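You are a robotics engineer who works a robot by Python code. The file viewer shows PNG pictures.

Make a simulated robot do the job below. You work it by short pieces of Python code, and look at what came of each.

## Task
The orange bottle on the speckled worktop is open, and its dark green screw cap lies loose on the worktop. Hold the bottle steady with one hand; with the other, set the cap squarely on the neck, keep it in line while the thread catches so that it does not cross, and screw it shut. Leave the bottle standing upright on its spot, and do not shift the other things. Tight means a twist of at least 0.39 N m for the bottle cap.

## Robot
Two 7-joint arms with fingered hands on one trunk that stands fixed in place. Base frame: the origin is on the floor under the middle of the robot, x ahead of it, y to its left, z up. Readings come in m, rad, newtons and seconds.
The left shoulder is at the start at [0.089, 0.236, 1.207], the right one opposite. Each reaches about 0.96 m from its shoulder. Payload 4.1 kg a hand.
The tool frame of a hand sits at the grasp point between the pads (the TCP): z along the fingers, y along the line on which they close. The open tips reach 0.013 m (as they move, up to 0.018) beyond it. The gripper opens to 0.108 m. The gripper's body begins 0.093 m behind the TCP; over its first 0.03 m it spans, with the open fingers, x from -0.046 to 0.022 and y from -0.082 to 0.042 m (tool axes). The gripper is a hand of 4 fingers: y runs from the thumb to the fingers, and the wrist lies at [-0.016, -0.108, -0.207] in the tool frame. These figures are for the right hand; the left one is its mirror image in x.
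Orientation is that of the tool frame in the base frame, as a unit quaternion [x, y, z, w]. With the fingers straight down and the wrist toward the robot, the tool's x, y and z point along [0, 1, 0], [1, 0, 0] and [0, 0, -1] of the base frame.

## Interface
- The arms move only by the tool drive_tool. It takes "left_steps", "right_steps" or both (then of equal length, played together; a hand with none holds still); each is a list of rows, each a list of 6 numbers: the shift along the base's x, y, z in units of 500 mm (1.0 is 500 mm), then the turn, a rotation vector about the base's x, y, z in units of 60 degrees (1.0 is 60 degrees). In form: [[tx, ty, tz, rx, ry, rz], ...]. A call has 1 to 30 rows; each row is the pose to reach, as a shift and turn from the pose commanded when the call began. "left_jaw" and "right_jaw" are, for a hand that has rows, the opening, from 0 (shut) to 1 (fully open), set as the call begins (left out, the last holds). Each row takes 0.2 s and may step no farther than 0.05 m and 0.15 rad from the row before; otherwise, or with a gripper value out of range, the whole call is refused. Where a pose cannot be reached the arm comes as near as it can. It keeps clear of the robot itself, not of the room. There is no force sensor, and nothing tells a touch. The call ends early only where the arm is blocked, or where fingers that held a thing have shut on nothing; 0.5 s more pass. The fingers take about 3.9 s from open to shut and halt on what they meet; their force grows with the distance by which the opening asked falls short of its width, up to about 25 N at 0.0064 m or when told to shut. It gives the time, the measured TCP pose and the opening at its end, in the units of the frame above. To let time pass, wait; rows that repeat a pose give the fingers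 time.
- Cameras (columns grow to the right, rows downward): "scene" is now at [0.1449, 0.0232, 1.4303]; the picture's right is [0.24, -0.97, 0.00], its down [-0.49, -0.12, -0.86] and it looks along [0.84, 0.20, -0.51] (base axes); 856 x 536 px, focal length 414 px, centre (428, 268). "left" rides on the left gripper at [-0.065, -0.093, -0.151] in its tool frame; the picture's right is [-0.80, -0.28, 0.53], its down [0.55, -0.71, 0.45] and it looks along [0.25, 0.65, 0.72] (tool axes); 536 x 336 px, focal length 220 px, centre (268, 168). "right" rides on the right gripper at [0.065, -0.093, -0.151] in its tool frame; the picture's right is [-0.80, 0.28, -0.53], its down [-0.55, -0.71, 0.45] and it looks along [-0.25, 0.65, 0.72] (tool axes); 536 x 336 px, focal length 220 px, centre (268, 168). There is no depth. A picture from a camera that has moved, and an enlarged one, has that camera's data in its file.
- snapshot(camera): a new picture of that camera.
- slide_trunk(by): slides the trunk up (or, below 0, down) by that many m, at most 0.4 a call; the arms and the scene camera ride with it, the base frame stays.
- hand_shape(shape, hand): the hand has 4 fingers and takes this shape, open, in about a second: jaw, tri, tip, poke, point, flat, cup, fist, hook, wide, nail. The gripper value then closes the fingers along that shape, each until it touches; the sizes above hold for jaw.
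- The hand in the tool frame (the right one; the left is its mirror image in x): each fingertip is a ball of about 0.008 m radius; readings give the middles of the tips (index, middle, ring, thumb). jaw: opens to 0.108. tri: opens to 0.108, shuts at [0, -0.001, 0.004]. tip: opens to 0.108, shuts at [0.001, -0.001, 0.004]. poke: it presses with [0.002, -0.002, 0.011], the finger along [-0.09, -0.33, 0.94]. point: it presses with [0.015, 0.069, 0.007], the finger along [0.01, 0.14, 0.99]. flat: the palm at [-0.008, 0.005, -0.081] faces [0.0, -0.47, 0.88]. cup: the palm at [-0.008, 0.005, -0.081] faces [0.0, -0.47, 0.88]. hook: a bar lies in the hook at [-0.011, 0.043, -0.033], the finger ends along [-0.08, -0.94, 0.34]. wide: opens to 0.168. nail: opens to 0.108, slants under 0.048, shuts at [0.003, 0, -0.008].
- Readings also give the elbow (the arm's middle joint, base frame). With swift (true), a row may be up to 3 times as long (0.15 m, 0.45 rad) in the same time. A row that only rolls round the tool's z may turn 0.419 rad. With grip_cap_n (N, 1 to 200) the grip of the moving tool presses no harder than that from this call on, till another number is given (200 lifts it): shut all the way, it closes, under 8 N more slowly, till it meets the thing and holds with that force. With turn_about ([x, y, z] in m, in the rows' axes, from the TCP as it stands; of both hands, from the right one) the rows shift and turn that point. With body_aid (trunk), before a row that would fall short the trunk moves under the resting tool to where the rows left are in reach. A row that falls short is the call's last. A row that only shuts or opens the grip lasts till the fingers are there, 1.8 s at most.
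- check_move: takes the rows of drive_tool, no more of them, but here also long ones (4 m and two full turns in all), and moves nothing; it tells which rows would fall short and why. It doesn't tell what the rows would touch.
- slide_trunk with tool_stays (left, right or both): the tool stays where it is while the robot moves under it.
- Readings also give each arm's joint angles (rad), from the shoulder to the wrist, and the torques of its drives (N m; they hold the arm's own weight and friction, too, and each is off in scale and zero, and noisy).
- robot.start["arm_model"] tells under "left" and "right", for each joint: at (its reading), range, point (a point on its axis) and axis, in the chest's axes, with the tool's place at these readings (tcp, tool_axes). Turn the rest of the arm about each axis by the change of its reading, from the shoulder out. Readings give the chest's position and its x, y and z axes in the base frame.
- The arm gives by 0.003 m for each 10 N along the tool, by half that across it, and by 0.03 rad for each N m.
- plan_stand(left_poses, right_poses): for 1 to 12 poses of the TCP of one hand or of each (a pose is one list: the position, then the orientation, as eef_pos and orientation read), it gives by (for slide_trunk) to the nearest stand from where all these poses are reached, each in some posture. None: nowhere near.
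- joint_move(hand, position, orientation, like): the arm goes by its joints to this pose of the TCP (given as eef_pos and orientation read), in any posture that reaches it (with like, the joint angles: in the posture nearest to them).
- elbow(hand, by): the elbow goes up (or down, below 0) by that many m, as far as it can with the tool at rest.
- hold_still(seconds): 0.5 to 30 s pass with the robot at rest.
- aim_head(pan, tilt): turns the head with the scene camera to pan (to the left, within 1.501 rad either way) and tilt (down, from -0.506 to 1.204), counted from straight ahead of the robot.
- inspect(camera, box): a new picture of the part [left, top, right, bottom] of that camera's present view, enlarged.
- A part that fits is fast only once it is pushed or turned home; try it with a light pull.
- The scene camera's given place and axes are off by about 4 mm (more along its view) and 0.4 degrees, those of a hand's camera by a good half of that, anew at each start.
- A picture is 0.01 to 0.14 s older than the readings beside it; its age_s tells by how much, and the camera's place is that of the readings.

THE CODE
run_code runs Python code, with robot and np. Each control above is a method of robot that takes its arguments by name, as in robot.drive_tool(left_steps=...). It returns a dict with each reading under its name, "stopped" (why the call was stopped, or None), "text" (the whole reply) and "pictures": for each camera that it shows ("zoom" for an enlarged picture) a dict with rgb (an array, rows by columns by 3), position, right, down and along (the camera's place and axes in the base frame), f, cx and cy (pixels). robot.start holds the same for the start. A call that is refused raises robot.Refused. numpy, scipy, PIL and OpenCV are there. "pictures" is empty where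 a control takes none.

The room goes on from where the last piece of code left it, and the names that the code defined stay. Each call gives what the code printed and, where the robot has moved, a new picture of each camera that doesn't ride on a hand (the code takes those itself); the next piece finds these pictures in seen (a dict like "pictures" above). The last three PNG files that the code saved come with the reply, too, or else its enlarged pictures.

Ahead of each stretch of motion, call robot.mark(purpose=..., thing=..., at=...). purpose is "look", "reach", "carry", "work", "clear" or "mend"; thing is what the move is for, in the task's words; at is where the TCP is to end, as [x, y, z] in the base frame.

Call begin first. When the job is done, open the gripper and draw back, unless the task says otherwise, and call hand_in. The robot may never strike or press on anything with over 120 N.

Request:
begin()

```text
The code runs in /workdir/runs/start0.
t: 0.0
left_eef_pos: [0.5773, 0.3842, 1.2481]
left_orientation: [0.707, 0.707, -0.001, 0.0]
left_grip_width: 0.1073
left_shape: jaw
left_fingertips: [[-0.0091, 0.0611, 0.0039], [0.0109, 0.0618, 0.0037], [0.0287, 0.0607, 0.0004], [0.0064, -0.0613, 0.0018]]
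left_joint angles: [1.042, 1.395, -0.29, 2.075, 1.424, -1.738, 0.84]
left_joint torques: [14.1, 7.7, 8.69, -1.68, -1.35, 0.65, 0.2]
left_elbow: [0.2622, 0.579, 1.2416]
right_eef_pos: [0.6639, -0.1127, 1.2733]
right_orientation: [0.707, 0.707, -0.002, 0.0]
right_grip_width: 0.1076
right_shape: jaw
right_fingertips: [[0.0099, 0.0613, 0.0037], [-0.0098, 0.0619, 0.0037], [-0.028, 0.0621, 0.0004], [-0.0067, -0.0603, 0.0016]]
right_joint angles: [1.548, 0.794, -0.733, 1.824, 1.173, -1.899, 1.166]
right_joint torques: [24.73, 6.13, 9.21, 0.07, -1.35, 0.2, 0.35]
right_elbow: [0.4395, -0.3842, 1.2808]
trunk travel left (down, up): [-0.703, 0.237]
chest position: [0.0051, 0.0011, 1.1956]
chest axes: [[1.0, 0.0, -0.0042], [0.0, 1.0, -0.0011], [0.0042, 0.0011, 1.0]]
head pan, tilt: [0.239, 0.527]
at 0 s; pictures: scene
```

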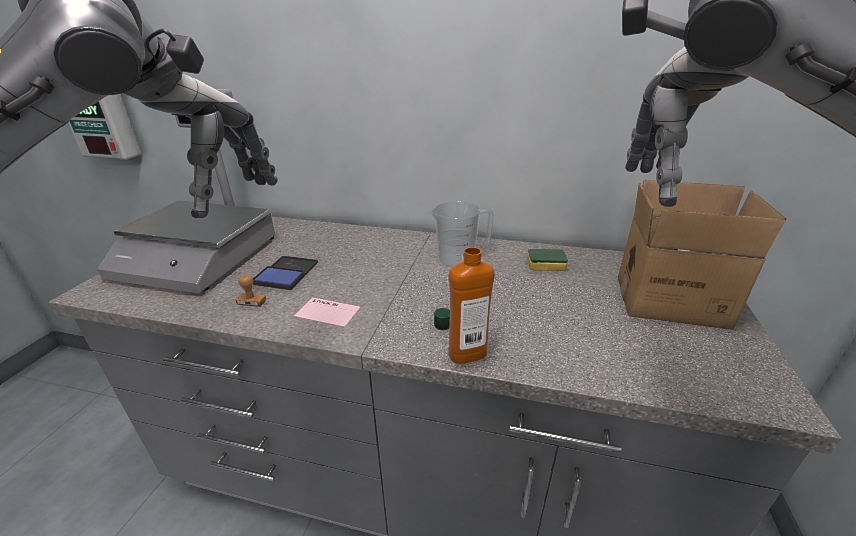

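```python
import json
from PIL import Image
print(robot.start.keys())
print(robot.start['arm_model'])
p=robot.start['pictures']['scene']
print({k:v for k,v in p.items() if k!='rgb'})
z=robot.inspect(camera='scene',box=[400,230,540,380])
print(z['text'])
Image.fromarray(z['pictures']['zoom']['rgb']).save('z0.png')
l=robot.snapshot(camera='left'); r=robot.snapshot(camera='right')
Image.fromarray(l['pictures']['left']['rgb']).save('l0.png')
Image.fromarray(r['pictures']['right']['rgb']).save('r0.png')
for q in (l['pictures']['left'],r['pictures']['right'],z['pictures']['zoom']): print({k:v for k,v in q.items() if k!='rgb'}, q['rgb'].shape)
```

```text
dict_keys(['stopped', 'text', 't', 'left_eef_pos', 'left_orientation', 'left_grip_width', 'left_shape', 'left_fingertips', 'left_joint angles', 'left_joint torques', 'left_elbow', 'right_eef_pos', 'right_orientation', 'right_grip_width', 'right_shape', 'right_fingertips', 'right_joint angles', 'right_joint torques', 'right_elbow', 'trunk travel left (down, up)', 'chest position', 'chest axes', 'head pan, tilt', 'pictures', 'arm_model'])
{'left': {'at': [1.04126, 1.39522, -0.2899, 2.07485, 1.42489, -1.73748, 0.83881], 'range': [[-1.15192, 2.96706], [-0.40143, 2.56563], [-2.56563, 2.56563], [0.03491, 2.51327], [-2.86234, 2.86234], [-2.00713, 2.00713], [-3.00197, 3.00197]], 'point': [[0.065, 0.1643, 0.0008], [0.0837, 0.2347, 0.0112], [0.1291, 0.3401, 0.0163], [0.257, 0.5756, 0.0481], [0.3233, 0.5183, 0.1151], [0.4567, 0.3971, 0.2639], [0.4901, 0.3971, 0.2202]], 'axis': [[0.0012, -0.955, -0.2966], [0.5017, -0.256, 0.8263], [-0.3949, -0.9177, -0.0445], [0.5941, -0.2181, -0.7743], [-0.4229, 0.7341, -0.5313], [-0.5907, -0.6679, -0.4527], [-0.6075, -0.0012, 0.7943]], 'slides': [False, False, False, False, False, False, False], 'tcp':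 [0.5664, 0.3812, 0.0577], 'tool_axes': [[-0.0003, 1.0, 0.0013], [1.0, 0.0002, 0.0072], [0.0072, 0.0013, -1.0]]}, 'right': {'at': [1.54776, 0.79395, -0.73269, 1.82404, 1.17356, -1.89822, 1.16518], 'range': [[-1.15192, 2.96706], [-0.40143, 2.56563], [-2.56563, 2.56563], [0.03491, 2.51327], [-2.86234, 2.86234], [-2.00713, 2.00713], [-3.00197, 3.00197]], 'point': [[0.065, -0.167, 0.0004], [0.0867, -0.2343, 0.0207], [0.1877, -0.2871, 0.0349], [0.4339, -0.3855, 0.0849], [0.4741, -0.3015, 0.1439], [0.5444, -0.132, 0.2887], [0.5778, -0.132, 0.245]], 'axis': [[-0.0012, -0.9557, 0.2945], [-0.0191, -0.2944, -0.9555], [0.8797, -0.4591, 0.1239], [-0.3405, -0.4262, 0.8381], [0.101, 0.8696, 0.4833], [0.7303, -0.3947, 0.5576], [0.6072, 0.0012, -0.7945]], 'slides': [False, False, False, False, False, False, False], 'tcp': [0.654, -0.1156, 0.0825], 'tool_axes': [[-0.0007, 1.0, 0.001], [1.0, 0.0007, 0.0068], [0.0068, 0.001, -1.0]]}}
{'position': array([0.1449, 0.0232, 1.4303]), 'right': array([ 2.368e-01, -9.716e-01,  1.000e-04]), 'down': array([-0.4916, -0.1199, -0.8625]), 'along': array([ 0.838 ,  0.2042, -0.506 ]), 'f': 414.4, 'cx': 428.0, 'cy': 268.0, 'age_s': 0.111}
3.57 times; it has an f, cx and cy of its own
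{'position': array([0.484 , 0.3199, 1.401 ]), 'right': array([-0.2835, -0.7985, -0.531 ]), 'down': array([-0.7071,  0.5481, -0.4468]), 'along': array([ 0.6479,  0.2488, -0.72  ]), 'f': 220.2, 'cx': 268.0, 'cy': 168.0, 'age_s': 0.105} (336, 536, 3)
{'position': array([ 0.5716, -0.0479,  1.4242]), 'right': array([ 0.2842, -0.7973,  0.5326]), 'down': array([-0.7065, -0.5496, -0.4458]), 'along': array([ 0.6482, -0.2496, -0.7194]), 'f': 220.2, 'cx': 268.0, 'cy': 168.0, 'age_s': 0.091} (336, 536, 3)
{'position': array([0.1449, 0.0232, 1.4303]), 'right': array([ 2.368e-01, -9.716e-01,  1.000e-04]), 'down': array([-0.4916, -0.1199, -0.8625]), 'along': array([ 0.838 ,  0.2042, -0.506 ]), 'f': 1480.7, 'cx': 277.9, 'cy': 135.8, 'age_s': 0.111} (536, 856, 3)
at 0 s; pictures: z0.png, l0.png, r0.png
```

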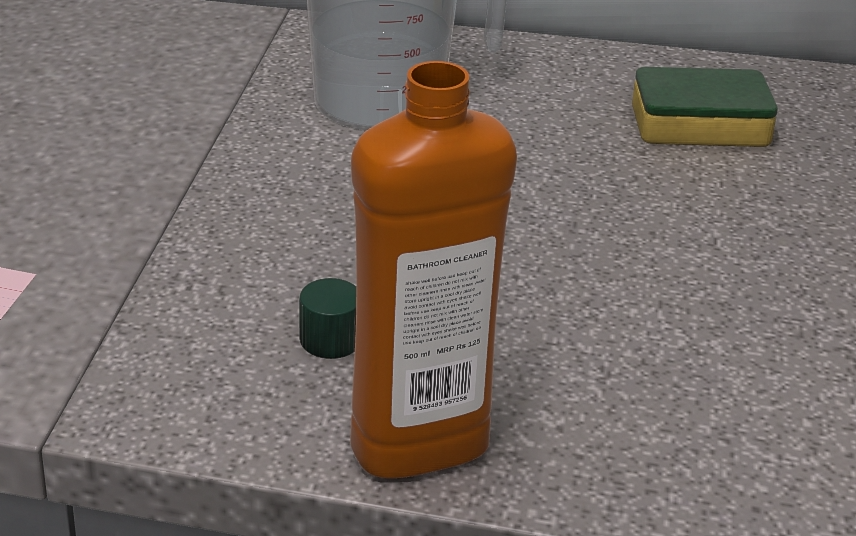

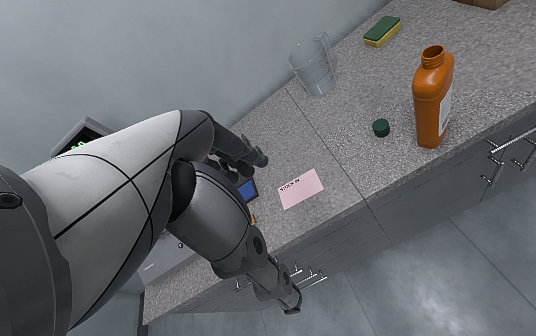

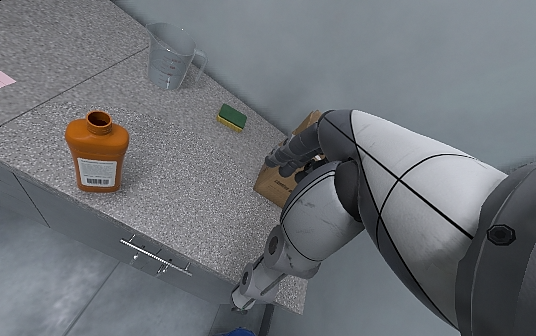

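```python
def zoom(cam,box,name=None):
    z=robot.inspect(camera=cam,box=box)['pictures']['zoom']
    if name: Image.fromarray(z['rgb']).save(name)
    return z
def ray(p,u,v):
    d=p['along']+p['right']*(u-p['cx'])/p['f']+p['down']*(v-p['cy'])/p['f']
    return np.array(p['position']),d/np.linalg.norm(d)
def proj(p,X):
    X=np.asarray(X,float)-p['position']
    z=X@p['along']
    return np.stack([p['cx']+p['f']*(X@p['right'])/z,p['cy']+p['f']*(X@p['down'])/z],-1)
def tri(*obs):
    A=np.zeros((3,3));b=np.zeros(3);R=[]
    for p,u,v in obs:
        o,d=ray(p,u,v);M=np.eye(3)-np.outer(d,d);A+=M;b+=M@o;R.append((o,M))
    X=np.linalg.solve(A,b)
    return X,[float(np.linalg.norm(M@(X-o))) for o,M in R]
def onz(p,u,v,z):
    o,d=ray(p,u,v);return o+d*(z-o[2])/d[2]
S1=zoom('scene',[400,240,542,329],'s1.png')
L1=zoom('left',[350,35,490,155],'l1.png')
R1=zoom('right',[40,100,160,200],'r1.png')
for q in (S1,L1,R1): print({k:v for k,v in q.items() if k!='rgb'}, q['rgb'].shape)
```

```text
{'position': array([0.1449, 0.0232, 1.4303]), 'right': array([ 2.368e-01, -9.716e-01,  1.000e-04]), 'down': array([-0.4916, -0.1199, -0.8625]), 'along': array([ 0.838 ,  0.2042, -0.506 ]), 'f': 2495.5, 'cx': 169.0, 'cy': 168.6, 'age_s': 0.111} (536, 856, 3)
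{'position': array([0.484 , 0.3199, 1.401 ]), 'right': array([-0.2835, -0.7985, -0.531 ]), 'down': array([-0.7071,  0.5481, -0.4468]), 'along': array([ 0.6479,  0.2488, -0.72  ]), 'f': 616.5, 'cx': -157.6, 'cy': 372.4, 'age_s': 0.105} (336, 536, 3)
{'position': array([ 0.5716, -0.0479,  1.4242]), 'right': array([ 0.2842, -0.7973,  0.5326]), 'down': array([-0.7065, -0.5496, -0.4458]), 'along': array([ 0.6482, -0.2496, -0.7194]), 'f': 739.8, 'cx': 832.5, 'cy': 228.5, 'age_s': 0.091} (336, 536, 3)
at 0 s; pictures: s1.png, l1.png, r1.png
```

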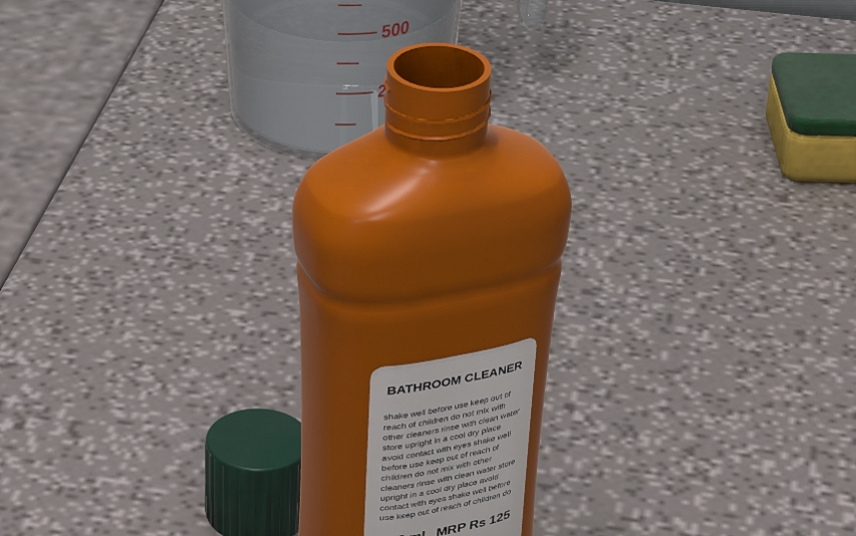

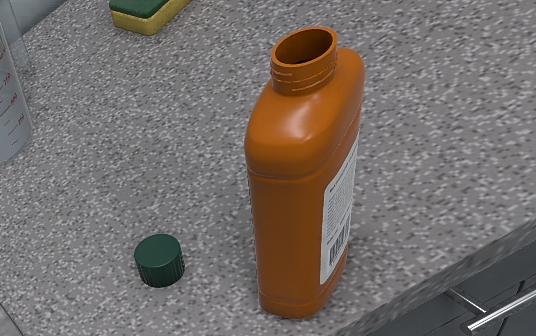

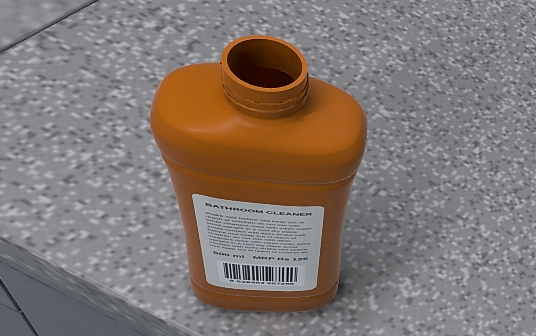

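```python
N,e=tri((S1,439,66),(L1,304,47),(R1,265,63));print(N,e)
C,e=tri((S1,256,439),(L1,158,250));print(C,e)
for p in (S1,L1,R1): print(np.linalg.norm(N-p['position']))
S2=zoom('scene',[400,295,542,384],'s2.png')
L2=zoom('left',[365,100,455,156],'l2.png')
R2=zoom('right',[55,105,145,161],'r2.png')
```

```text
[0.75739622 0.1007814  1.10285238] [0.005541857298694692, 0.002915407097201105, 0.0034765602555545186]
[0.84902549 0.16582436 0.89396088] [0.004092939642601609, 0.004092939642601533]
0.6988508008413199
0.46005484633862803
0.3998633365271394
at 0 s; pictures: s2.png, l2.png, r2.png
```

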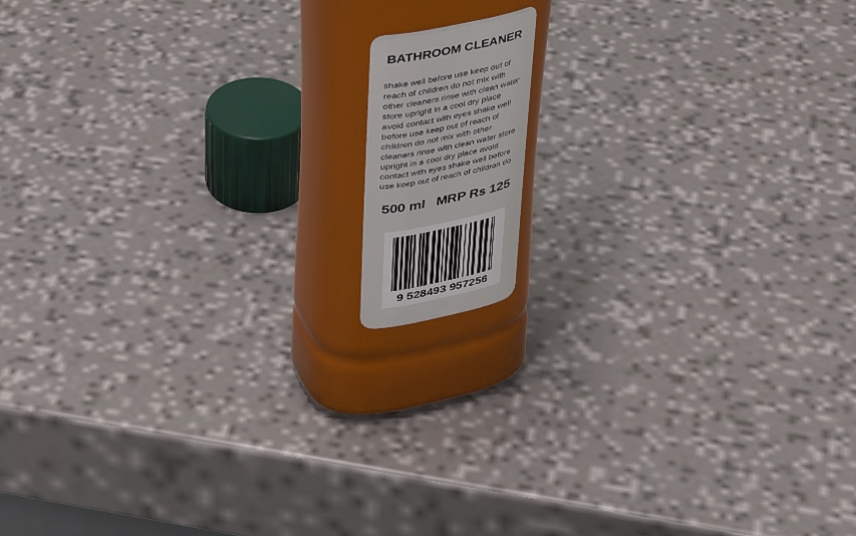

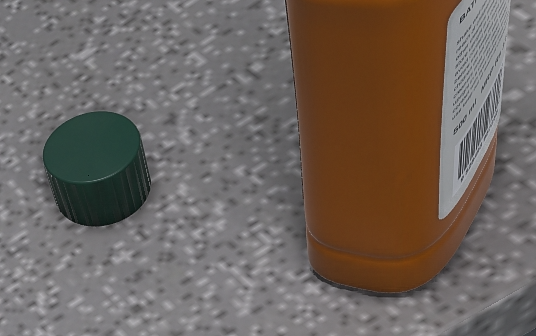

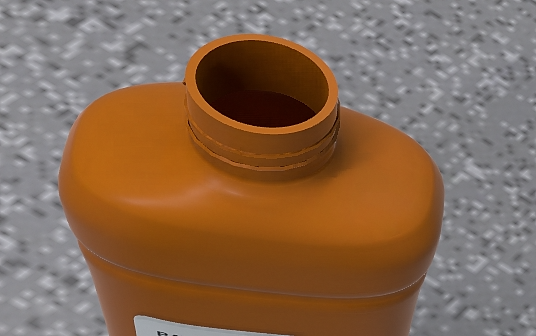

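```python
import cv2
from scipy.spatial.transform import Rotation as Rot
from scipy.optimize import least_squares
TL,e=tri((S2,370,37),(R1,191,193));print(TL,e)
TR,e=tri((S2,537,5),(R1,326,206));print(TR,e)
BL,e=tri((S2,359,331),(R1,206,286),(L2,438,223));print(BL,e)
BR,e=tri((S2,514,300),(R1,317,290));print(BR,e)
for a,b in((TL,TR),(BL,BR)): print(np.degrees(np.arctan2(*(b-a)[[1,0]])),np.linalg.norm(b-a))
def rect(p,z,x0,x1,y0,y1,res=0.001):
    xs=np.arange(x1,x0,-res);ys=np.arange(y1,y0,-res)
    X,Y=np.meshgrid(xs,ys,indexing='ij')
    uv=proj(p,np.stack([X,Y,np.full_like(X,z)],-1)).astype(np.float32)
    return cv2.remap(p['rgb'],uv[...,0]-.5,uv[...,1]-.5,cv2.INTER_LINEAR)
S3=zoom('scene',[280,220,600,420]);L3=zoom('left',[260,10,536,215]);R3=zoom('right',[0,50,270,230])
ims=[rect(p,0.865,0.65,1.2,-0.15,0.5,0.0012) for p in (S3,L3,R3)]
Image.fromarray(np.hstack(ims)).save('rect.png')
```

```text
[0.71902792 0.10798743 1.02856617] [0.0035809978720582605, 0.0035809978720581317]
[0.74617719 0.06426031 1.02824109] [0.0035275513956722405, 0.003527551395672263]
[0.72442528 0.1116321  0.91155941] [0.0070676719566306005, 0.004371028362555796, 0.003926667820629738]
[0.7456598  0.06412744 0.91915681] [0.004518819084831464, 0.004518819084831487]
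-58.16470482342182 0.05147085262197468
-65.91541456510011 0.05258628576687275
at 0 s; pictures: rect.png
```

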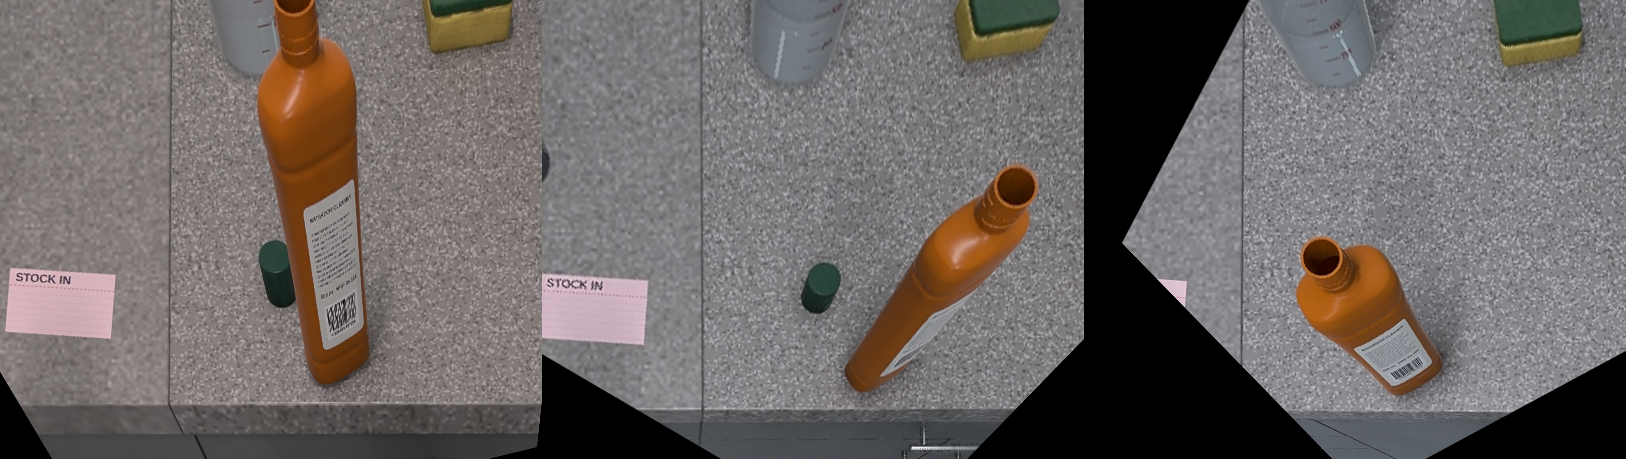

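```python
for p in (S1,S2,S3): p['cam']='scene'
for p in (L1,L2,L3): p['cam']='left'
for p in (R1,R2,R3): p['cam']='right'
def zoom(cam,box,name=None):
    z=robot.inspect(camera=cam,box=[int(b) for b in box])['pictures']['zoom'];z['cam']=cam
    if name: Image.fromarray(z['rgb']).save(name)
    return z
def snap(cam,name=None):
    z=robot.snapshot(camera=cam)['pictures'][cam];z['cam']=cam
    if name: Image.fromarray(z['rgb']).save(name)
    return z
def hp(im):
    g=cv2.cvtColor(im,cv2.COLOR_RGB2GRAY).astype(np.float32)
    return cv2.GaussianBlur(g,(0,0),1.0)-cv2.GaussianBlur(g,(0,0),6)
def match_plane(pa,pb,z,x0=0.72,x1=1.2,y0=-0.15,y1=0.28,res=0.001,w=20,s=22,thr=0.55,ca=None,cb=None):
    A=rect(ca or pa,z,x0,x1,y0,y1,res);B=rect(cb or pb,z,x0,x1,y0,y1,res)
    a,b=hp(A),hp(B);out=[]
    for i in range(w+s,a.shape[0]-w-s,30):
        for j in range(w+s,a.shape[1]-w-s,30):
            Pa=A[i-w:i+w+1,j-w:j+w+1].astype(int)
            if (Pa.sum(-1)==0).any() or (np.ptp(Pa,axis=-1)>45).any(): continue
            c=cv2.matchTemplate(b[i-w-s:i+w+s+1,j-w-s:j+w+s+1],a[i-w:i+w+1,j-w:j+w+1],cv2.TM_CCOEFF_NORMED)
            k=np.unravel_index(c.argmax(),c.shape)
            if c[k]<thr or min(k)==0 or max(k)==2*s: continue
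            f=lambda m,o,p:0.5*(m-p)/(m-2*o+p)
            di=k[0]-s+f(c[k[0]-1,k[1]],c[k],c[k[0]+1,k[1]]);dj=k[1]-s+f(c[k[0],k[1]-1],c[k],c[k[0],k[1]+1])
            Xa=[x1-i*res,y1-j*res,z];Xb=[x1-(i+di)*res,y1-(j+dj)*res,z]
            out.append((pa,proj(ca or pa,Xa),pb,proj(cb or pb,Xb),c[k],di,dj))
    return out
M=[]
for a,b in((S3,L3),(S3,R3),(L3,R3)):
    m=match_plane(a,b,0.865);M+=m
    d=np.array([q[4:] for q in m]);print(len(m),np.median(d,0),d.std(0))
CAM=['scene','left','right']
def corr(p,x):
    i=CAM.index(p['cam'])*6
    Rm=np.array([p['right'],p['down'],p['along']]).T
    R2_=Rm@Rot.from_rotvec(x[i+3:i+6]).as_matrix()
    q=dict(p);q['position']=p['position']+Rm@x[i:i+3];q['right'],q['down'],q['along']=R2_.T
    return q
sig=np.r_[[.003,.003,.005],[np.radians(.3)]*3,[.0018,.0018,.003],[np.radians(.18)]*3,[.0018,.0018,.003],[np.radians(.18)]*3]
PT=[[(S1,439,66),(L1,304,47),(R2,261.5,84)],[(S2,256,108),(L2,92,147)]]
def res(x):
    cache={}
    def c(p):
        if id(p) not in cache: cache[id(p)]=corr(p,x)
        return cache[id(p)]
    r=[x[:18]/sig]
    for pa,ua,pb,ub,*_ in M:
        r.append((onz(c(pa),*ua,x[18])-onz(c(pb),*ub,x[18]))[:2]/0.001)
    for o in PT:
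        X,e=tri(*[(c(p),u,v) for p,u,v in o])
        for p,u,v in o:
            oo,d=ray(c(p),u,v);r.append(np.cross(d,X-oo)/0.0004)
    return np.concatenate(r)
sol=least_squares(res,np.r_[np.zeros(18),0.865],x_scale=np.r_[sig,.003],loss='soft_l1')
xc=sol.x;print(np.round(xc[:18]/sig,2),xc[18],np.sqrt(np.mean(sol.fun[18:]**2)))
for o in PT: print(tri(*[(corr(p,xc),u,v) for p,u,v in o]))
print(np.sqrt(np.diag(np.linalg.inv(sol.jac.T@sol.jac)))[18])
```

```text
68 [  0.94392496   7.14992063 -10.8783668 ] [0.08028741 0.74101454 1.67002384]
83 [  0.95396787  12.23043025 -13.34678641] [0.09245147 1.94014498 0.40326538]
92 [ 0.92660594  4.39326313 -1.67067198] [0.07481999 1.26564906 1.32937102]
[-0.04 -0.07 -0.28  0.08 -2.33  1.06  0.34  0.16  0.17  1.35  0.45  0.96
  0.07 -0.34 -0.11  1.29  0.82 -1.53] 0.872766358320223 0.08866759325249078
(array([0.75551388, 0.10340611, 1.10414216]), [0.00015884641532932397, 7.715416192632695e-05, 0.0001720274077023971])
(array([0.8358636 , 0.17162556, 0.90653053]), [0.0002718648294343272, 0.00027186482943439885])
0.004101894213643941
at 0 s; pictures: none, as the robot has not moved
```

```python
c=lambda p:corr(p,xc)
N=tri(*[(c(p),u,v) for p,u,v in PT[0]])[0];C=tri(*[(c(p),u,v) for p,u,v in PT[1]])[0];ZT=xc[18]
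TL,e=tri((c(S2),370,37),(c(R1),191,193));print(TL,e)
TR,e=tri((c(S2),537,5),(c(R1),326,206));print(TR,e)
BL,e=tri((c(S2),359,331),(c(R1),206,286),(c(L2),438,223));print(BL,e)
BR,e=tri((c(S2),514,300),(c(R1),317,290));print(BR,e)
for a,b in((TL,TR),(BL,BR)):
    h=np.arctan2(*(b-a)[[1,0]]);n=np.array([-np.sin(h),np.cos(h),0])
    print(np.degrees(h),np.linalg.norm(b-a),(N-(a+b)/2)@n,(N-(a+b)/2)@[np.cos(h),np.sin(h),0])
def circ(X,r,n=72):
    t=np.linspace(0,2*np.pi,n);return np.array(X)+r*np.c_[np.cos(t),np.sin(t),0*t]
def rrect(X,a,b,h,e=4):
    t=np.linspace(0,2*np.pi,120);u=a*np.sign(np.cos(t))*abs(np.cos(t))**(2/e);v=b*np.sign(np.sin(t))*abs(np.sin(t))**(2/e)
    return np.array(X)+np.c_[u*np.cos(h)-v*np.sin(h),u*np.sin(h)+v*np.cos(h),0*t]
def over(p,curves,col=(0,255,255)):
    im=p['rgb'].copy()
    for cu in curves:
        uv=(proj(c(p),cu)-.5)*16
        cv2.polylines(im,[uv.astype(np.int32)],False,col,1,cv2.LINE_AA,4)
    return im
H=np.radians(-59)
cur=[circ(N,0.0146),circ(C,0.0178),circ([C[0],C[1],ZT],0.0178),rrect([N[0],N[1],ZT+.005],.038,.0215,H),rrect([N[0],N[1],1.045],.040,.023,H),circ(N-[0,0,.02],0.0146)]
Image.fromarray(np.vstack([over(S1,cur),over(S2,cur)])).save('a.png')
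Image.fromarray(np.vstack([np.hstack([over(L1,cur),over(L2,cur)]),np.hstack([over(R1,cur),over(R2,cur)])])).save('b.png')
```

```text
[0.72396041 0.11450063 1.02169751] [0.0002520888372277999, 0.0002520888372278112]
[0.75216329 0.07021424 1.02087718] [0.0003620823279793857, 0.00036208232797942694]
[0.72370273 0.11447793 0.91222921] [0.0002981493303319063, 0.000928700784445084, 0.0009087105735889581]
[0.75210417 0.07046645 0.90942298] [0.0001870065831675918, 0.00018700658316759994]
-57.50981575239719 0.05251056331784808 0.020655351903691426 5.5070503530476605e-05
-57.16508133707286 0.052454993671793876 0.02072551818193606 0.00036165533669626435
at 0 s; pictures: a.png, b.png
```

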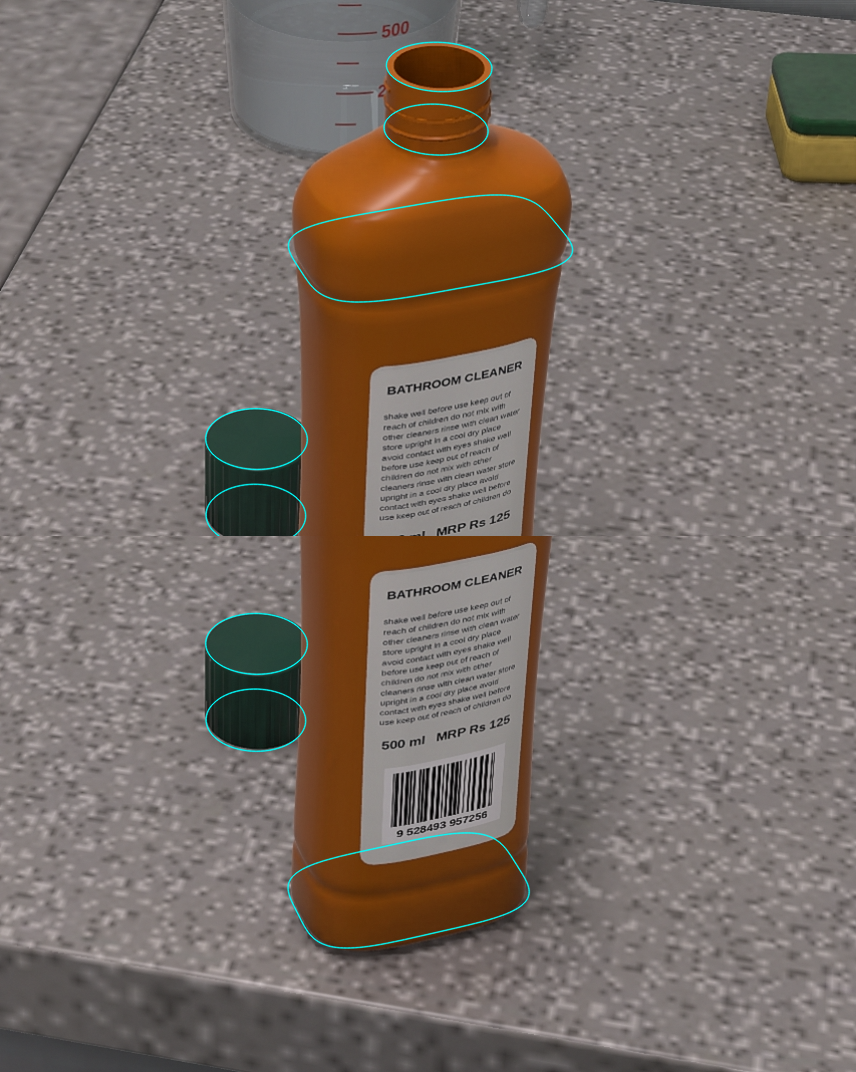

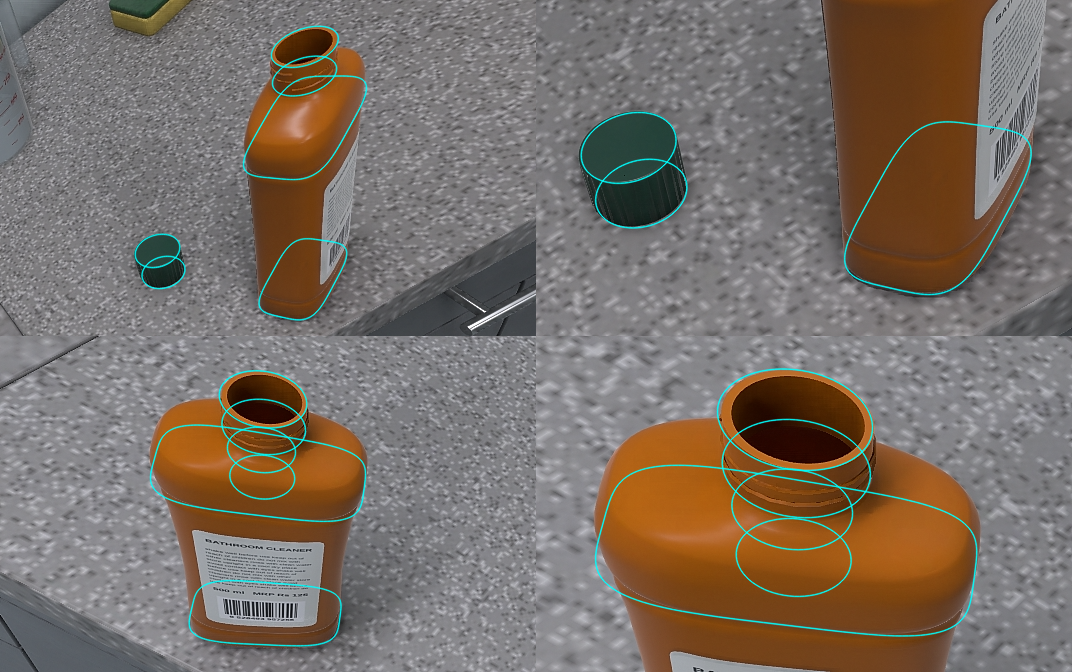

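```python
AM=robot.start['arm_model'];st=robot.start
def fk(h,q,s=None,full=False,dz=0):
    s=s or st;m=AM[h];Rm=np.eye(3);t=np.zeros(3);P=[];A=[]
    for i in range(7):
        p=np.array(m['point'][i]);a=np.array(m['axis'][i]);P.append(Rm@p+t);A.append(Rm@a)
        r=Rot.from_rotvec(a/np.linalg.norm(a)*(q[i]-m['at'][i])).as_matrix()
        t=t+Rm@(p-r@p);Rm=Rm@r
    Rc=np.array(s['chest axes']).T;pc=np.array(s['chest position'])+[0,0,dz]
    pos=Rc@(Rm@np.array(m['tcp'])+t)+pc;Rt=Rc@Rm@np.array(m['tool_axes']).T
    if full: return pos,Rt,np.array(P)@Rc.T+pc,np.array(A)@Rc.T
    return pos,Rt
def ik(h,pos,Rt,q0,dz=0,w=0.002):
    lo,hi=np.array(AM[h]['range']).T
    def f(q):
        p,r=fk(h,q,dz=dz);return np.r_[p-pos,0.3*Rot.from_matrix(r@Rt.T).as_rotvec(),w*(q-q0)]
    s=least_squares(f,np.clip(q0,lo+.031,hi-.031),bounds=(lo+.03,hi-.03))
    return s.x,np.linalg.norm(s.fun[:6])
def Rdown(psi):
    a=np.radians(psi);y=np.array([np.cos(a),np.sin(a),0]);z=np.array([0,0,-1.]);return np.c_[np.cross(y,z),y,z]
H=np.radians(-57.3);ub=np.array([np.cos(H),np.sin(H),0]);nb=np.array([-np.sin(H),np.cos(H),0])
def Rside(th):
    t=np.radians(th);z=-ub*np.cos(t)+np.array([0,0,-np.sin(t)]);return np.c_[np.cross(nb,z),nb,z]
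print(fk('left',st['left_joint angles'])[0],fk('right',st['right_joint angles'])[0])
np.set_printoptions(precision=4,suppress=True,linewidth=150)
for dz in (0,-0.1):
    print('dz',dz)
    for sgn in (1,-1):
        q=np.array(st['left_joint angles'])
        for psi in range(0,200,20):
            q,e=ik('left',N+[0,0,.02],Rdown(sgn*psi),q,dz);print(sgn*psi,np.round(q,2),round(e,4),fk('left',q,full=True,dz=dz)[2][3])
            if e>.01:break
    for th in (0,15,30):
        q,e=ik('right',np.r_[N[:2],0.99],Rside(th),np.array([1.2,.3,-.3,.8,0,-1,0]),dz);print('R',th,np.round(q,2),round(e,4))
    for psi in (-90,-60,-30,0,30):
        q,e=ik('left',C-[0,0,.01],Rdown(psi),np.array(st['left_joint angles']),dz);print('cap',psi,np.round(q,2),round(e,4))
Q=lambda Rm:Rot.from_matrix(Rm).as_quat().tolist()
for th in (0,15,30):
    print(robot.plan_stand(right_poses=[[N[0],N[1],0.99]+Q(Rside(th))])['text'])
```

```text
[0.57181074 0.38231498 1.250843  ] [ 0.65948579 -0.11459287  1.27555271]
dz 0
0 [ 1.33  0.65 -0.84  1.62  0.89 -1.64  1.04] 0.0 [0.4532 0.3594 1.1819]
20 [ 1.37  0.58 -0.88  1.56  0.79 -1.83  1.34] 0.0 [0.4626 0.3291 1.1848]
40 [ 1.45  0.53 -0.97  1.45  0.81 -1.98  1.65] 0.0 [0.47   0.2996 1.2044]
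60 [ 1.64  0.53 -1.26  1.32  1.12 -1.98  2.04] 0.0 [0.4699 0.2764 1.2702]
80 [ 1.79  0.44 -1.49  1.1   1.41 -1.98  2.3 ] 0.0 [0.4652 0.2288 1.3098]
100 [ 1.89  0.27 -1.78  0.72  1.75 -1.98  2.42] 0.0 [0.4548 0.1553 1.3204]
120 [ 1.95  0.1  -2.33  0.42  2.36 -1.98  2.51] 0.0207 [0.4422 0.1003 1.3075]
0 [ 1.33  0.65 -0.84  1.62  0.89 -1.64  1.04] 0.0 [0.4532 0.3594 1.1819]
-20 [ 1.31  0.7  -0.78  1.61  1.03 -1.49  0.68] 0.0 [0.4462 0.3771 1.1785]
-40 [ 1.3   0.7  -0.72  1.53  1.23 -1.41  0.27] 0.0 [0.4449 0.3803 1.178 ]
-60 [ 1.32  0.66 -0.65  1.38  1.44 -1.45 -0.16] 0.0 [0.4505 0.3669 1.1826]
-80 [ 1.38  0.59 -0.6   1.16  1.6  -1.58 -0.6 ] 0.0 [0.4611 0.3373 1.1972]
-100 [ 1.49  0.49 -0.58  0.83  1.68 -1.77 -1.04] 0.0 [0.4718 0.2877 1.2284]
-120 [ 1.67  0.33 -0.54  0.37  1.59 -1.96 -1.56] 0.0109 [0.4707 0.2104 1.2784]
R 0 [ 1.22  0.03  0.32  0.37  1.48 -1.35 -0.04] 0.0038
R 15 [ 1.16 -0.07  0.44  0.68  1.08 -1.43  0.06] 0.0
R 30 [ 1.13 -0.09  0.28  0.88  0.94 -1.45  0.12] 0.0
cap -90 [ 1.35  0.37 -0.66  0.37  1.58 -1.42 -1.43] 0.0328
cap -60 [ 1.19  0.46 -0.65  0.76  1.38 -1.2  -0.75] 0.0002
cap -30 [ 1.08  0.58 -0.83  1.15  1.04 -1.03  0.13] 0.0001
cap 0 [ 1.07  0.55 -0.93  1.22  0.68 -1.16  0.85] 0.0
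cap 30 [ 1.15  0.47 -1.03  1.12  0.56 -1.41  1.38] 0.0
dz -0.1
0 [ 1.51  0.66 -0.8   1.51  1.   -1.72  0.98] 0.0 [0.4589 0.3413 1.1493]
20 [ 1.55  0.59 -0.86  1.45  0.91 -1.89  1.28] 0.0 [0.4655 0.3128 1.1562]
40 [ 1.67  0.57 -1.03  1.35  1.   -1.98  1.61] 0.0 [0.4647 0.2892 1.191 ]
60 [ 1.85  0.54 -1.33  1.18  1.27 -1.98  1.93] 0.0 [0.4542 0.2553 1.2454]
80 [ 1.99  0.41 -1.63  0.9   1.57 -1.98  2.13] 0.0 [0.442  0.1931 1.2746]
100 [ 2.06  0.13 -2.27  0.4   2.18 -1.98  2.12] 0.0102 [0.4274 0.0965 1.2514]
0 [ 1.51  0.66 -0.8   1.51  1.   -1.72  0.98] 0.0 [0.4589 0.3413 1.1493]
-20 [ 1.48  0.69 -0.73  1.49  1.14 -1.59  0.63] 0.0 [0.4545 0.3566 1.1423]
-40 [ 1.47  0.68 -0.66  1.4   1.31 -1.54  0.24] 0.0 [0.4546 0.357  1.1398]
-60 [ 1.49  0.64 -0.59  1.24  1.48 -1.58 -0.18] 0.0 [0.4592 0.3409 1.1458]
-80 [ 1.57  0.57 -0.54  0.97  1.61 -1.71 -0.61] 0.0 [0.4656 0.3067 1.1663]
-100 [ 1.78  0.4  -0.52  0.38  1.6  -1.89 -1.19] 0.0015 [0.4595 0.2213 1.2307]
-120 [ 1.82  0.42 -0.8   0.37  1.89 -1.98 -1.48] 0.0291 [0.457  0.2177 1.2383]
R 0 [ 1.18 -0.09  0.51  0.83  1.2  -1.48  0.32] 0.0
R 15 [ 1.2  -0.07  0.4   0.91  1.08 -1.51  0.31] 0.0
R 30 [ 1.22 -0.07  0.28  0.99  0.94 -1.54  0.3 ] 0.0
cap -90 [ 1.47  0.4  -0.63  0.37  1.58 -1.54 -1.35] 0.0264
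cap -60 [ 1.28  0.53 -0.62  0.86  1.39 -1.33 -0.63] 0.0001
cap -30 [ 1.19  0.63 -0.78  1.21  1.1  -1.18  0.16] 0.0
cap 0 [ 1.19  0.61 -0.89  1.3   0.79 -1.31  0.83] 0.0
cap 30 [ 1.27  0.53 -0.99  1.2   0.66 -1.55  1.34] 0.0
by: None
by: -0.2
by: -0.1
at 0 s; pictures: scene
```

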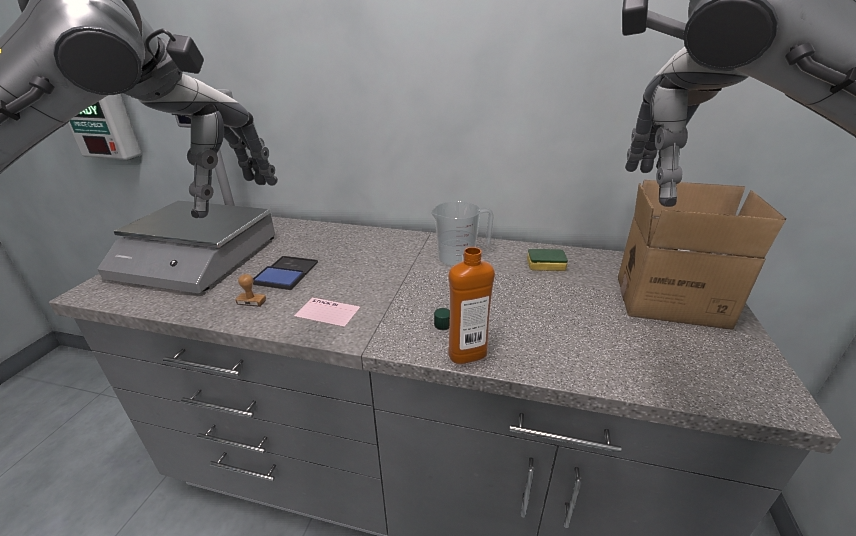

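```python
cmd={h:(np.array(st[h+'_eef_pos']),Rot.from_quat(st[h+'_orientation']).as_matrix()) for h in('left','right')}
def rows(h,poses):
    p0,R0=cmd[h]
    return [list(map(float,np.r_[(np.array(p)-p0)/0.5,Rot.from_matrix(Rm@R0.T).as_rotvec()/np.radians(60)])) for p,Rm in poses]
def Rfront(th):
    t=np.radians(th);z=nb*np.cos(t)+np.array([0,0,-np.sin(t)]);return np.c_[np.cross(ub,z),ub,z]
for nm,F in(('side',Rside),('front',Rfront)):
  for th in (0,15,25,35):
    Rm=F(th);G=np.r_[N[:2],1.0]
    r=robot.check_move(right_steps=rows('right',[(G-0.09*Rm[:,2],Rm),(G,Rm)]))
    print(nm,th,r['text'])
print(r.keys())
for a in(60,80,-80,-100):
    r=robot.check_move(left_steps=rows('left',[(N+[0,0,.02],Rdown(0)),(N+[0,0,.02],Rdown(a/2)),(N+[0,0,.02],Rdown(a))]));print(a,r['text'])
for a in(-60,-45,-30,0):
    r=robot.check_move(left_steps=rows('left',[(C+[0,0,.1],Rdown(a)),(C-[0,0,.01],Rdown(a))]));print('cap',a,r['text'])
```

```text
side 0 right hand would fall short: row 1, 2 (row 1: the arm is stretched; short by 0.033 m and 0.157 rad; another posture of the arm reaches the last pose; with body_aid the robot looks for a place from which the rows are in reach)
right fingertips at the last pose, as now bent (base frame): [[0.804, 0.138, 1.009], [0.805, 0.139, 0.99], [0.807, 0.136, 0.972], [0.702, 0.071, 0.993]]
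side 15 right hand would fall short: row 1 (row 1: the arm is stretched; short by 0.015 m and 0.07 rad; another posture of the arm reaches the last pose; with body_aid the robot looks for a place from which the rows are in reach)
right fingertips at the last pose, as now bent (base frame): [[0.803, 0.14, 1.008], [0.806, 0.137, 0.99], [0.811, 0.129, 0.973], [0.703, 0.069, 0.993]]
side 25 every row is in reach
right fingertips at the last pose, as now bent (base frame): [[0.802, 0.141, 1.007], [0.807, 0.135, 0.99], [0.813, 0.126, 0.975], [0.704, 0.068, 0.993]]
side 35 every row is in reach
right fingertips at the last pose, as now bent (base frame): [[0.802, 0.142, 1.006], [0.808, 0.133, 0.99], [0.816, 0.122, 0.978], [0.705, 0.067, 0.993]]
front 0 every row is in reach
right fingertips at the last pose, as now bent (base frame): [[0.791, 0.053, 1.009], [0.792, 0.052, 0.99], [0.788, 0.05, 0.972], [0.724, 0.155, 0.993]]
front 15 every row is in reach
right fingertips at the last pose, as now bent (base frame): [[0.793, 0.054, 1.008], [0.789, 0.051, 0.99], [0.782, 0.046, 0.973], [0.722, 0.154, 0.993]]
front 25 every row is in reach
right fingertips at the last pose, as now bent (base frame): [[0.794, 0.055, 1.007], [0.788, 0.05, 0.99], [0.778, 0.043, 0.975], [0.721, 0.153, 0.993]]
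front 35 every row is in reach
right fingertips at the last pose, as now bent (base frame): [[0.795, 0.055, 1.006], [0.786, 0.049, 0.99], [0.775, 0.041, 0.978], [0.72, 0.152, 0.993]]
dict_keys(['stopped', 'text', 'every row is in reach', 'right fingertips at the last pose, as now bent (base frame)', 'pictures'])
60 every row is in reach
left fingertips at the last pose, as now bent (base frame): [[0.792, 0.15, 1.121], [0.776, 0.161, 1.121], [0.76, 0.17, 1.125], [0.717, 0.053, 1.123]]
80 every row is in reach
left fingertips at the last pose, as now bent (base frame): [[0.773, 0.16, 1.121], [0.755, 0.165, 1.121], [0.737, 0.168, 1.125], [0.736, 0.043, 1.123]]
-80 every row is in reach
left fingertips at the last pose, as now bent (base frame): [[0.755, 0.04, 1.121], [0.774, 0.043, 1.121], [0.792, 0.046, 1.125], [0.75, 0.163, 1.123]]
-100 every row is in reach
left fingertips at the last pose, as now bent (base frame): [[0.734, 0.043, 1.121], [0.753, 0.039, 1.121], [0.77, 0.036, 1.125], [0.771, 0.161, 1.123]]
cap -60 every row is in reach
left fingertips at the last pose, as now bent (base frame): [[0.857, 0.113, 0.893], [0.874, 0.121, 0.893], [0.889, 0.13, 0.897], [0.81, 0.226, 0.895]]
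cap -45 every row is in reach
left fingertips at the last pose, as now bent (base frame): [[0.871, 0.121, 0.893], [0.885, 0.133, 0.893], [0.898, 0.146, 0.897], [0.796, 0.218, 0.895]]
cap -30 every row is in reach
left fingertips at the last pose, as now bent (base frame): [[0.882, 0.132, 0.893], [0.893, 0.148, 0.893], [0.902, 0.163, 0.897], [0.785, 0.207, 0.895]]
cap 0 every row is in reach
left fingertips at the last pose, as now bent (base frame): [[0.895, 0.161, 0.893], [0.896, 0.18, 0.893], [0.896, 0.198, 0.897], [0.773, 0.177, 0.895]]
at 0 s; pictures: scene
```

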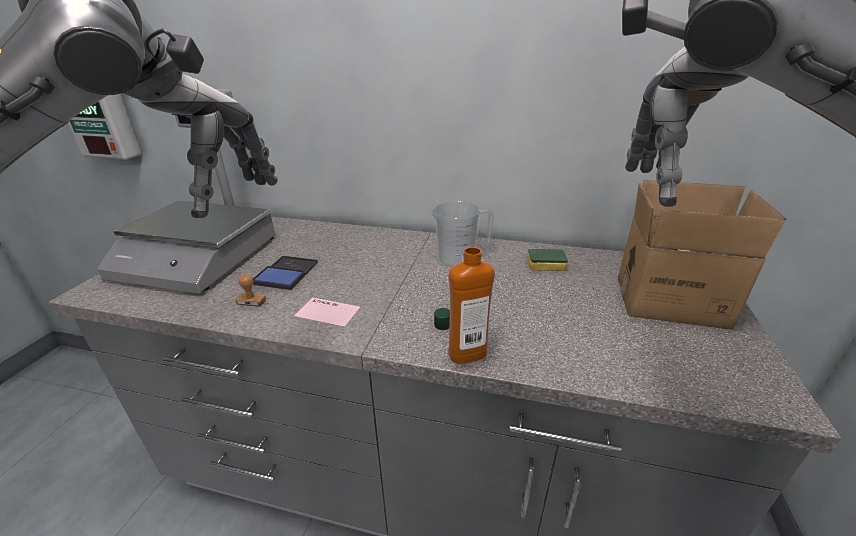

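```python
def ease(n):
    t=np.arange(1,n+1)/n;return 0.5*(t*t*(3-2*t))+0.5*(0.5-0.5*np.cos(np.pi*t))
def bez(P,s):
    P=[np.array(p,float) for p in P]
    while len(P)>1:P=[a+(b-a)*s for a,b in zip(P,P[1:])]
    return P[0]
def path(h,pts,R1,n,start=None,rs=None):
    p0,R0=start or cmd[h];rv=Rot.from_matrix(R1@R0.T).as_rotvec()
    return [(bez([p0]+list(pts),s),Rot.from_rotvec(rv*(rs(s) if rs else s)).as_matrix()@R0) for s in ease(n)]
LOG=[]
def go(left=None,right=None,**kw):
    global st
    a={}
    if left:a['left_steps']=rows('left',left)
    if right:a['right_steps']=rows('right',right)
    r=robot.drive_tool(**a,**kw)
    if left:cmd['left']=left[-1]
    if right:cmd['right']=right[-1]
    st={**st,**r};LOG.append((dict(cmd),st));show(r);return r
def pose(h,s=None):
    s=s or st;return np.array(s[h+'_eef_pos']),Rot.from_quat(s[h+'_orientation']).as_matrix()
def show(r):
    print('t',r['t'],'stopped',r['stopped'],'chest',st['chest position'])
    for h in('left','right'):
        p,Rm=pose(h)
        print(h,p,'err mm',np.round((p-cmd[h][0])*1e3,1),'mrad',np.round(Rot.from_matrix(Rm@cmd[h][1].T).as_rotvec()*1e3,1),'w',st[h+'_grip_width'],'\n   q',st[h+'_joint angles'],'tau',st[h+'_joint torques'])
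def handpts(h):
    sg=-1 if h=='left' else 1;P=[]
    for x in(-.043,-.013,.017):
        for y,z in((.062,.004),(.07,-.03),(.055,-.06),(.035,-.095),(0,-.09),(-.07,-.11)):P.append((sg*x,y,z,.01))
    for y,z in((-.061,.002),(-.06,-.03),(-.055,-.07)):P.append((-sg*.005,y,z,.012))
    P+=[(sg*.068,-.1,-.16,.03),(-sg*.016,-.108,-.207,.06),(-sg*.014,-.06,-.145,.04)]
    return np.array(P)
def clear_bottle(h,poses):
    P=handpts(h);o=[]
    for p,Rm in poses:
        W=P[:,:3]@Rm.T+p-np.r_[N[:2],(ZT+N[2])/2]
        d=np.abs(np.c_[W@ub,W@nb,W[:,2]])-[.04,.023,(N[2]-ZT)/2]
        o.append((np.linalg.norm(np.maximum(d,0),axis=1)-P[:,3]).min())
    return np.round(o,3)
def clear_hands(Lp,Rp):
    A,B=handpts('left'),handpts('right');o=[]
    for (p,Rm),(p2,Rm2) in zip(Lp,Rp):
        a=A[:,:3]@Rm.T+p;b=B[:,:3]@Rm2.T+p2
        o.append((np.linalg.norm(a[:,None]-b[None],axis=-1)-A[:,3,None]-B[None,:,3]).min())
    return np.round(o,3)
S0=dict(robot.start['pictures']['scene']);S0['cam']='scene'
print('box',onz(c(S0),628,316,ZT),onz(c(S0),733,329,ZT),'jug',onz(c(S0),456,266,ZT),'stamp',onz(c(S0),265,305,ZT),'edge',onz(c(S0),450,372,ZT))
RR=Rside(27);G=np.r_[N[:2],1.0];PRE=G-0.10*RR[:,2]
RC=Rdown(-57)
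Lp=path('left',[[.80,.27,1.2],C+[0,0.005,.15],C+[0,0,.05]],RC,16)
Rp=path('right',[PRE-0.06*RR[:,2]+[-.05,0,.04],PRE],RR,16)
print(clear_bottle('left',Lp),clear_bottle('right',Rp),clear_hands(Lp,Rp),sep='\n')
print(clear_bottle('left',[(C-[0,0,.008],RC)]),clear_hands([(C-[0,0,.008],RC)],[Rp[-1]]))
for h,P in(('left',Lp),('right',Rp)):
    a=np.diff(np.array([[0]*6]+rows(h,P)),axis=0);print(np.linalg.norm(a[:,:3],axis=1).max()*.5,np.linalg.norm(a[:,3:],axis=1).max()*1.047)
print(robot.check_move(left_steps=rows('left',Lp+[(C-[0,0,.008],RC)]),right_steps=rows('right',Rp+[Rp[-1]]))['text'])
```

```text
box [ 0.9632 -0.2194  0.8728] [ 0.9655 -0.4254  0.8728] jug [1.0937 0.1911 0.8728] stamp [0.8151 0.5901 0.8728] edge [0.7037 0.1281 0.8728]
[0.266 0.247 0.22  0.186 0.151 0.119 0.094 0.084 0.082 0.071 0.059 0.057 0.051 0.047 0.046 0.046]
[0.213 0.201 0.182 0.159 0.133 0.109 0.088 0.071 0.059 0.051 0.047 0.045 0.044 0.044 0.044 0.044]
[0.309 0.301 0.289 0.276 0.265 0.255 0.212 0.168 0.128 0.094 0.071 0.055 0.045 0.041 0.04  0.038]
[0.045] [0.063]
0.048148726643925464 0.09489320720659972
0.03147643269451936 0.11703174588120988
every row is in reach
left fingertips at the last pose, as now bent (base frame): [[0.86, 0.114, 0.895], [0.876, 0.124, 0.895], [0.891, 0.133, 0.899], [0.807, 0.225, 0.897]]
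right fingertips at the last pose, as now bent (base frame): [[0.85, 0.066, 1.052], [0.856, 0.06, 1.035], [0.862, 0.05, 1.021], [0.752, -0.007, 1.039]]
at 0 s; pictures: scene
```

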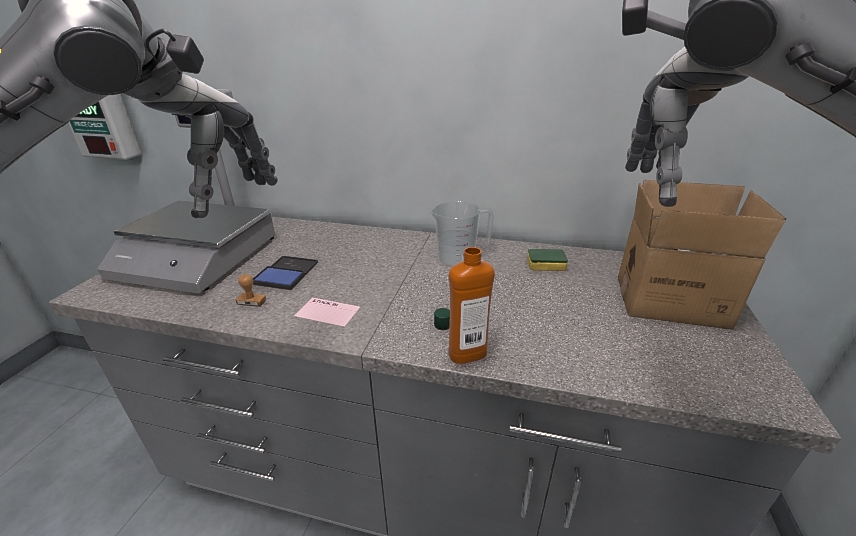

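```python
robot.mark(purpose='reach',thing='dark green screw cap',at=(C-[0,0,.008]).tolist())
r=robot.hand_shape(shape='tri',hand='left');print(r['left_fingertips'])
Lp=path('left',[[.80,.27,1.2],C+[0,0.005,.15],C+[0,0,.045]],RC,18)
Rp=path('right',[PRE-0.06*RR[:,2]+[-.05,0,.04],PRE],RR,18)
r=go(Lp,Rp,left_jaw=0.6,right_jaw=0.72)
print(r['left_fingertips'],r['right_fingertips'])
L4=snap('left','l4.png');R4=snap('right','r4.png')
```

```text
[[-0.0103, 0.0605, 0.0038], [0.0109, 0.0618, 0.0037], [0.0287, -0.0075, -0.0584], [0.0064, -0.0613, 0.0018]]
t 5.6 stopped None chest [0.0078, 0.0014, 1.1969]
left [0.8335 0.1702 0.9523] err mm [-2.4 -1.4  0.8] mrad [-1.9 -0.6  1.8] w 0.064 
   q [1.197, 0.555, -0.686, 0.976, 1.381, -1.227, -0.531] tau [24.9, 6.95, 7.71, 3.54, -0.51, 0.62, 0.14]
right [0.8076 0.0281 1.0435] err mm [ 4.  -0.3 -1.9] mrad [ 3.1  0.7 -2.4] w 0.0783 
   q [1.424, 0.211, -0.084, 0.297, 1.536, -1.349, -0.093] tau [31.42, 7.16, 2.91, 7.98, 0.59, 0.18, 0.18]
[[-0.0089, 0.0403, 0.0038], [0.01, 0.0398, 0.0038], [0.0269, -0.0078, -0.0604], [0.0043, -0.0406, 0.0028]] [[0.0089, 0.0465, 0.0041], [-0.0102, 0.0456, 0.0042], [-0.0278, 0.0469, -0.0005], [-0.0054, -0.0459, 0.003]]
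at 6 s; pictures: scene, l4.png, r4.png
```

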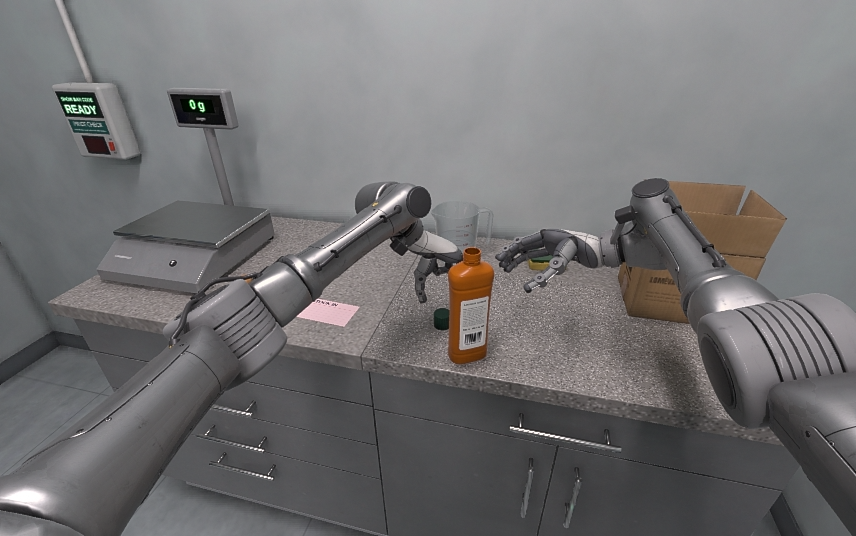

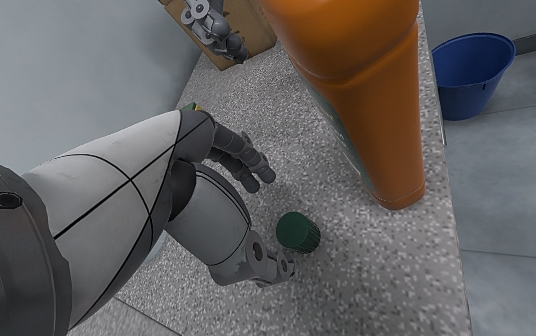

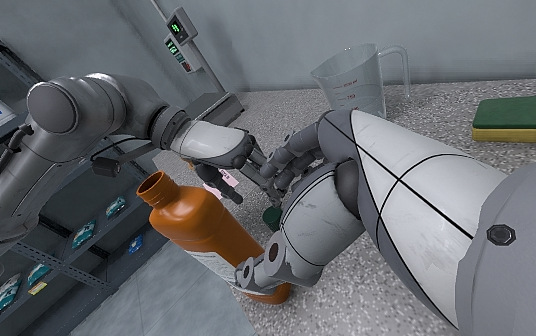

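```python
L5=zoom('left',[255,205,345,261],'l5.png');R5=zoom('right',[115,162,205,218],'r5.png');S5=zoom('scene',[385,240,545,340],'s5.png')
L6=zoom('left',[200,60,480,336]);S6=zoom('scene',[280,220,600,420]);R6=zoom('right',[200,170,460,336])
print(proj(c(L5),C),proj(c(R5),N),proj(c(S5),N),proj(c(S5),C))
for h in('left','right'):print(h,fk(h,st[h+'_joint angles'])[0]-pose(h)[0],Rot.from_matrix(fk(h,st[h+'_joint angles'])[1]@pose(h)[1].T).as_rotvec())
for h,p in(('left',L4),('right',R4)):
    a,b=pose(h);print(b.T@(p['position']-a),b.T@p['along'],b.T@p['right'])
for h,p in(('left',L1),('right',R1)):
    a,b=pose(h,robot.start);print(b.T@(p['position']-a),b.T@p['along'],b.T@p['right'])
```

```text
[225.0091 142.9242] [196.9593 124.1602] [467.5376  60.4609] [305.9644 390.8383]
left [-0.0019 -0.001   0.004 ] [ 0.0018 -0.0054 -0.0011]
right [-0.0043 -0.0001  0.0046] [ 0.0015 -0.0041  0.0021]
[-0.0642 -0.0925 -0.1511] [0.2497 0.6491 0.7187] [-0.7979 -0.2825  0.5324]
[ 0.065  -0.0935 -0.1522] [-0.2459  0.6494  0.7195] [-0.7987  0.2848 -0.53  ]
[-0.0645 -0.0935 -0.1527] [0.2498 0.6489 0.7187] [-0.7977 -0.2827  0.5325]
[ 0.0644 -0.0927 -0.1508] [-0.2476  0.6502  0.7183] [-0.7988  0.2827 -0.5311]
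at 6 s; pictures: l5.png, r5.png, s5.png
```

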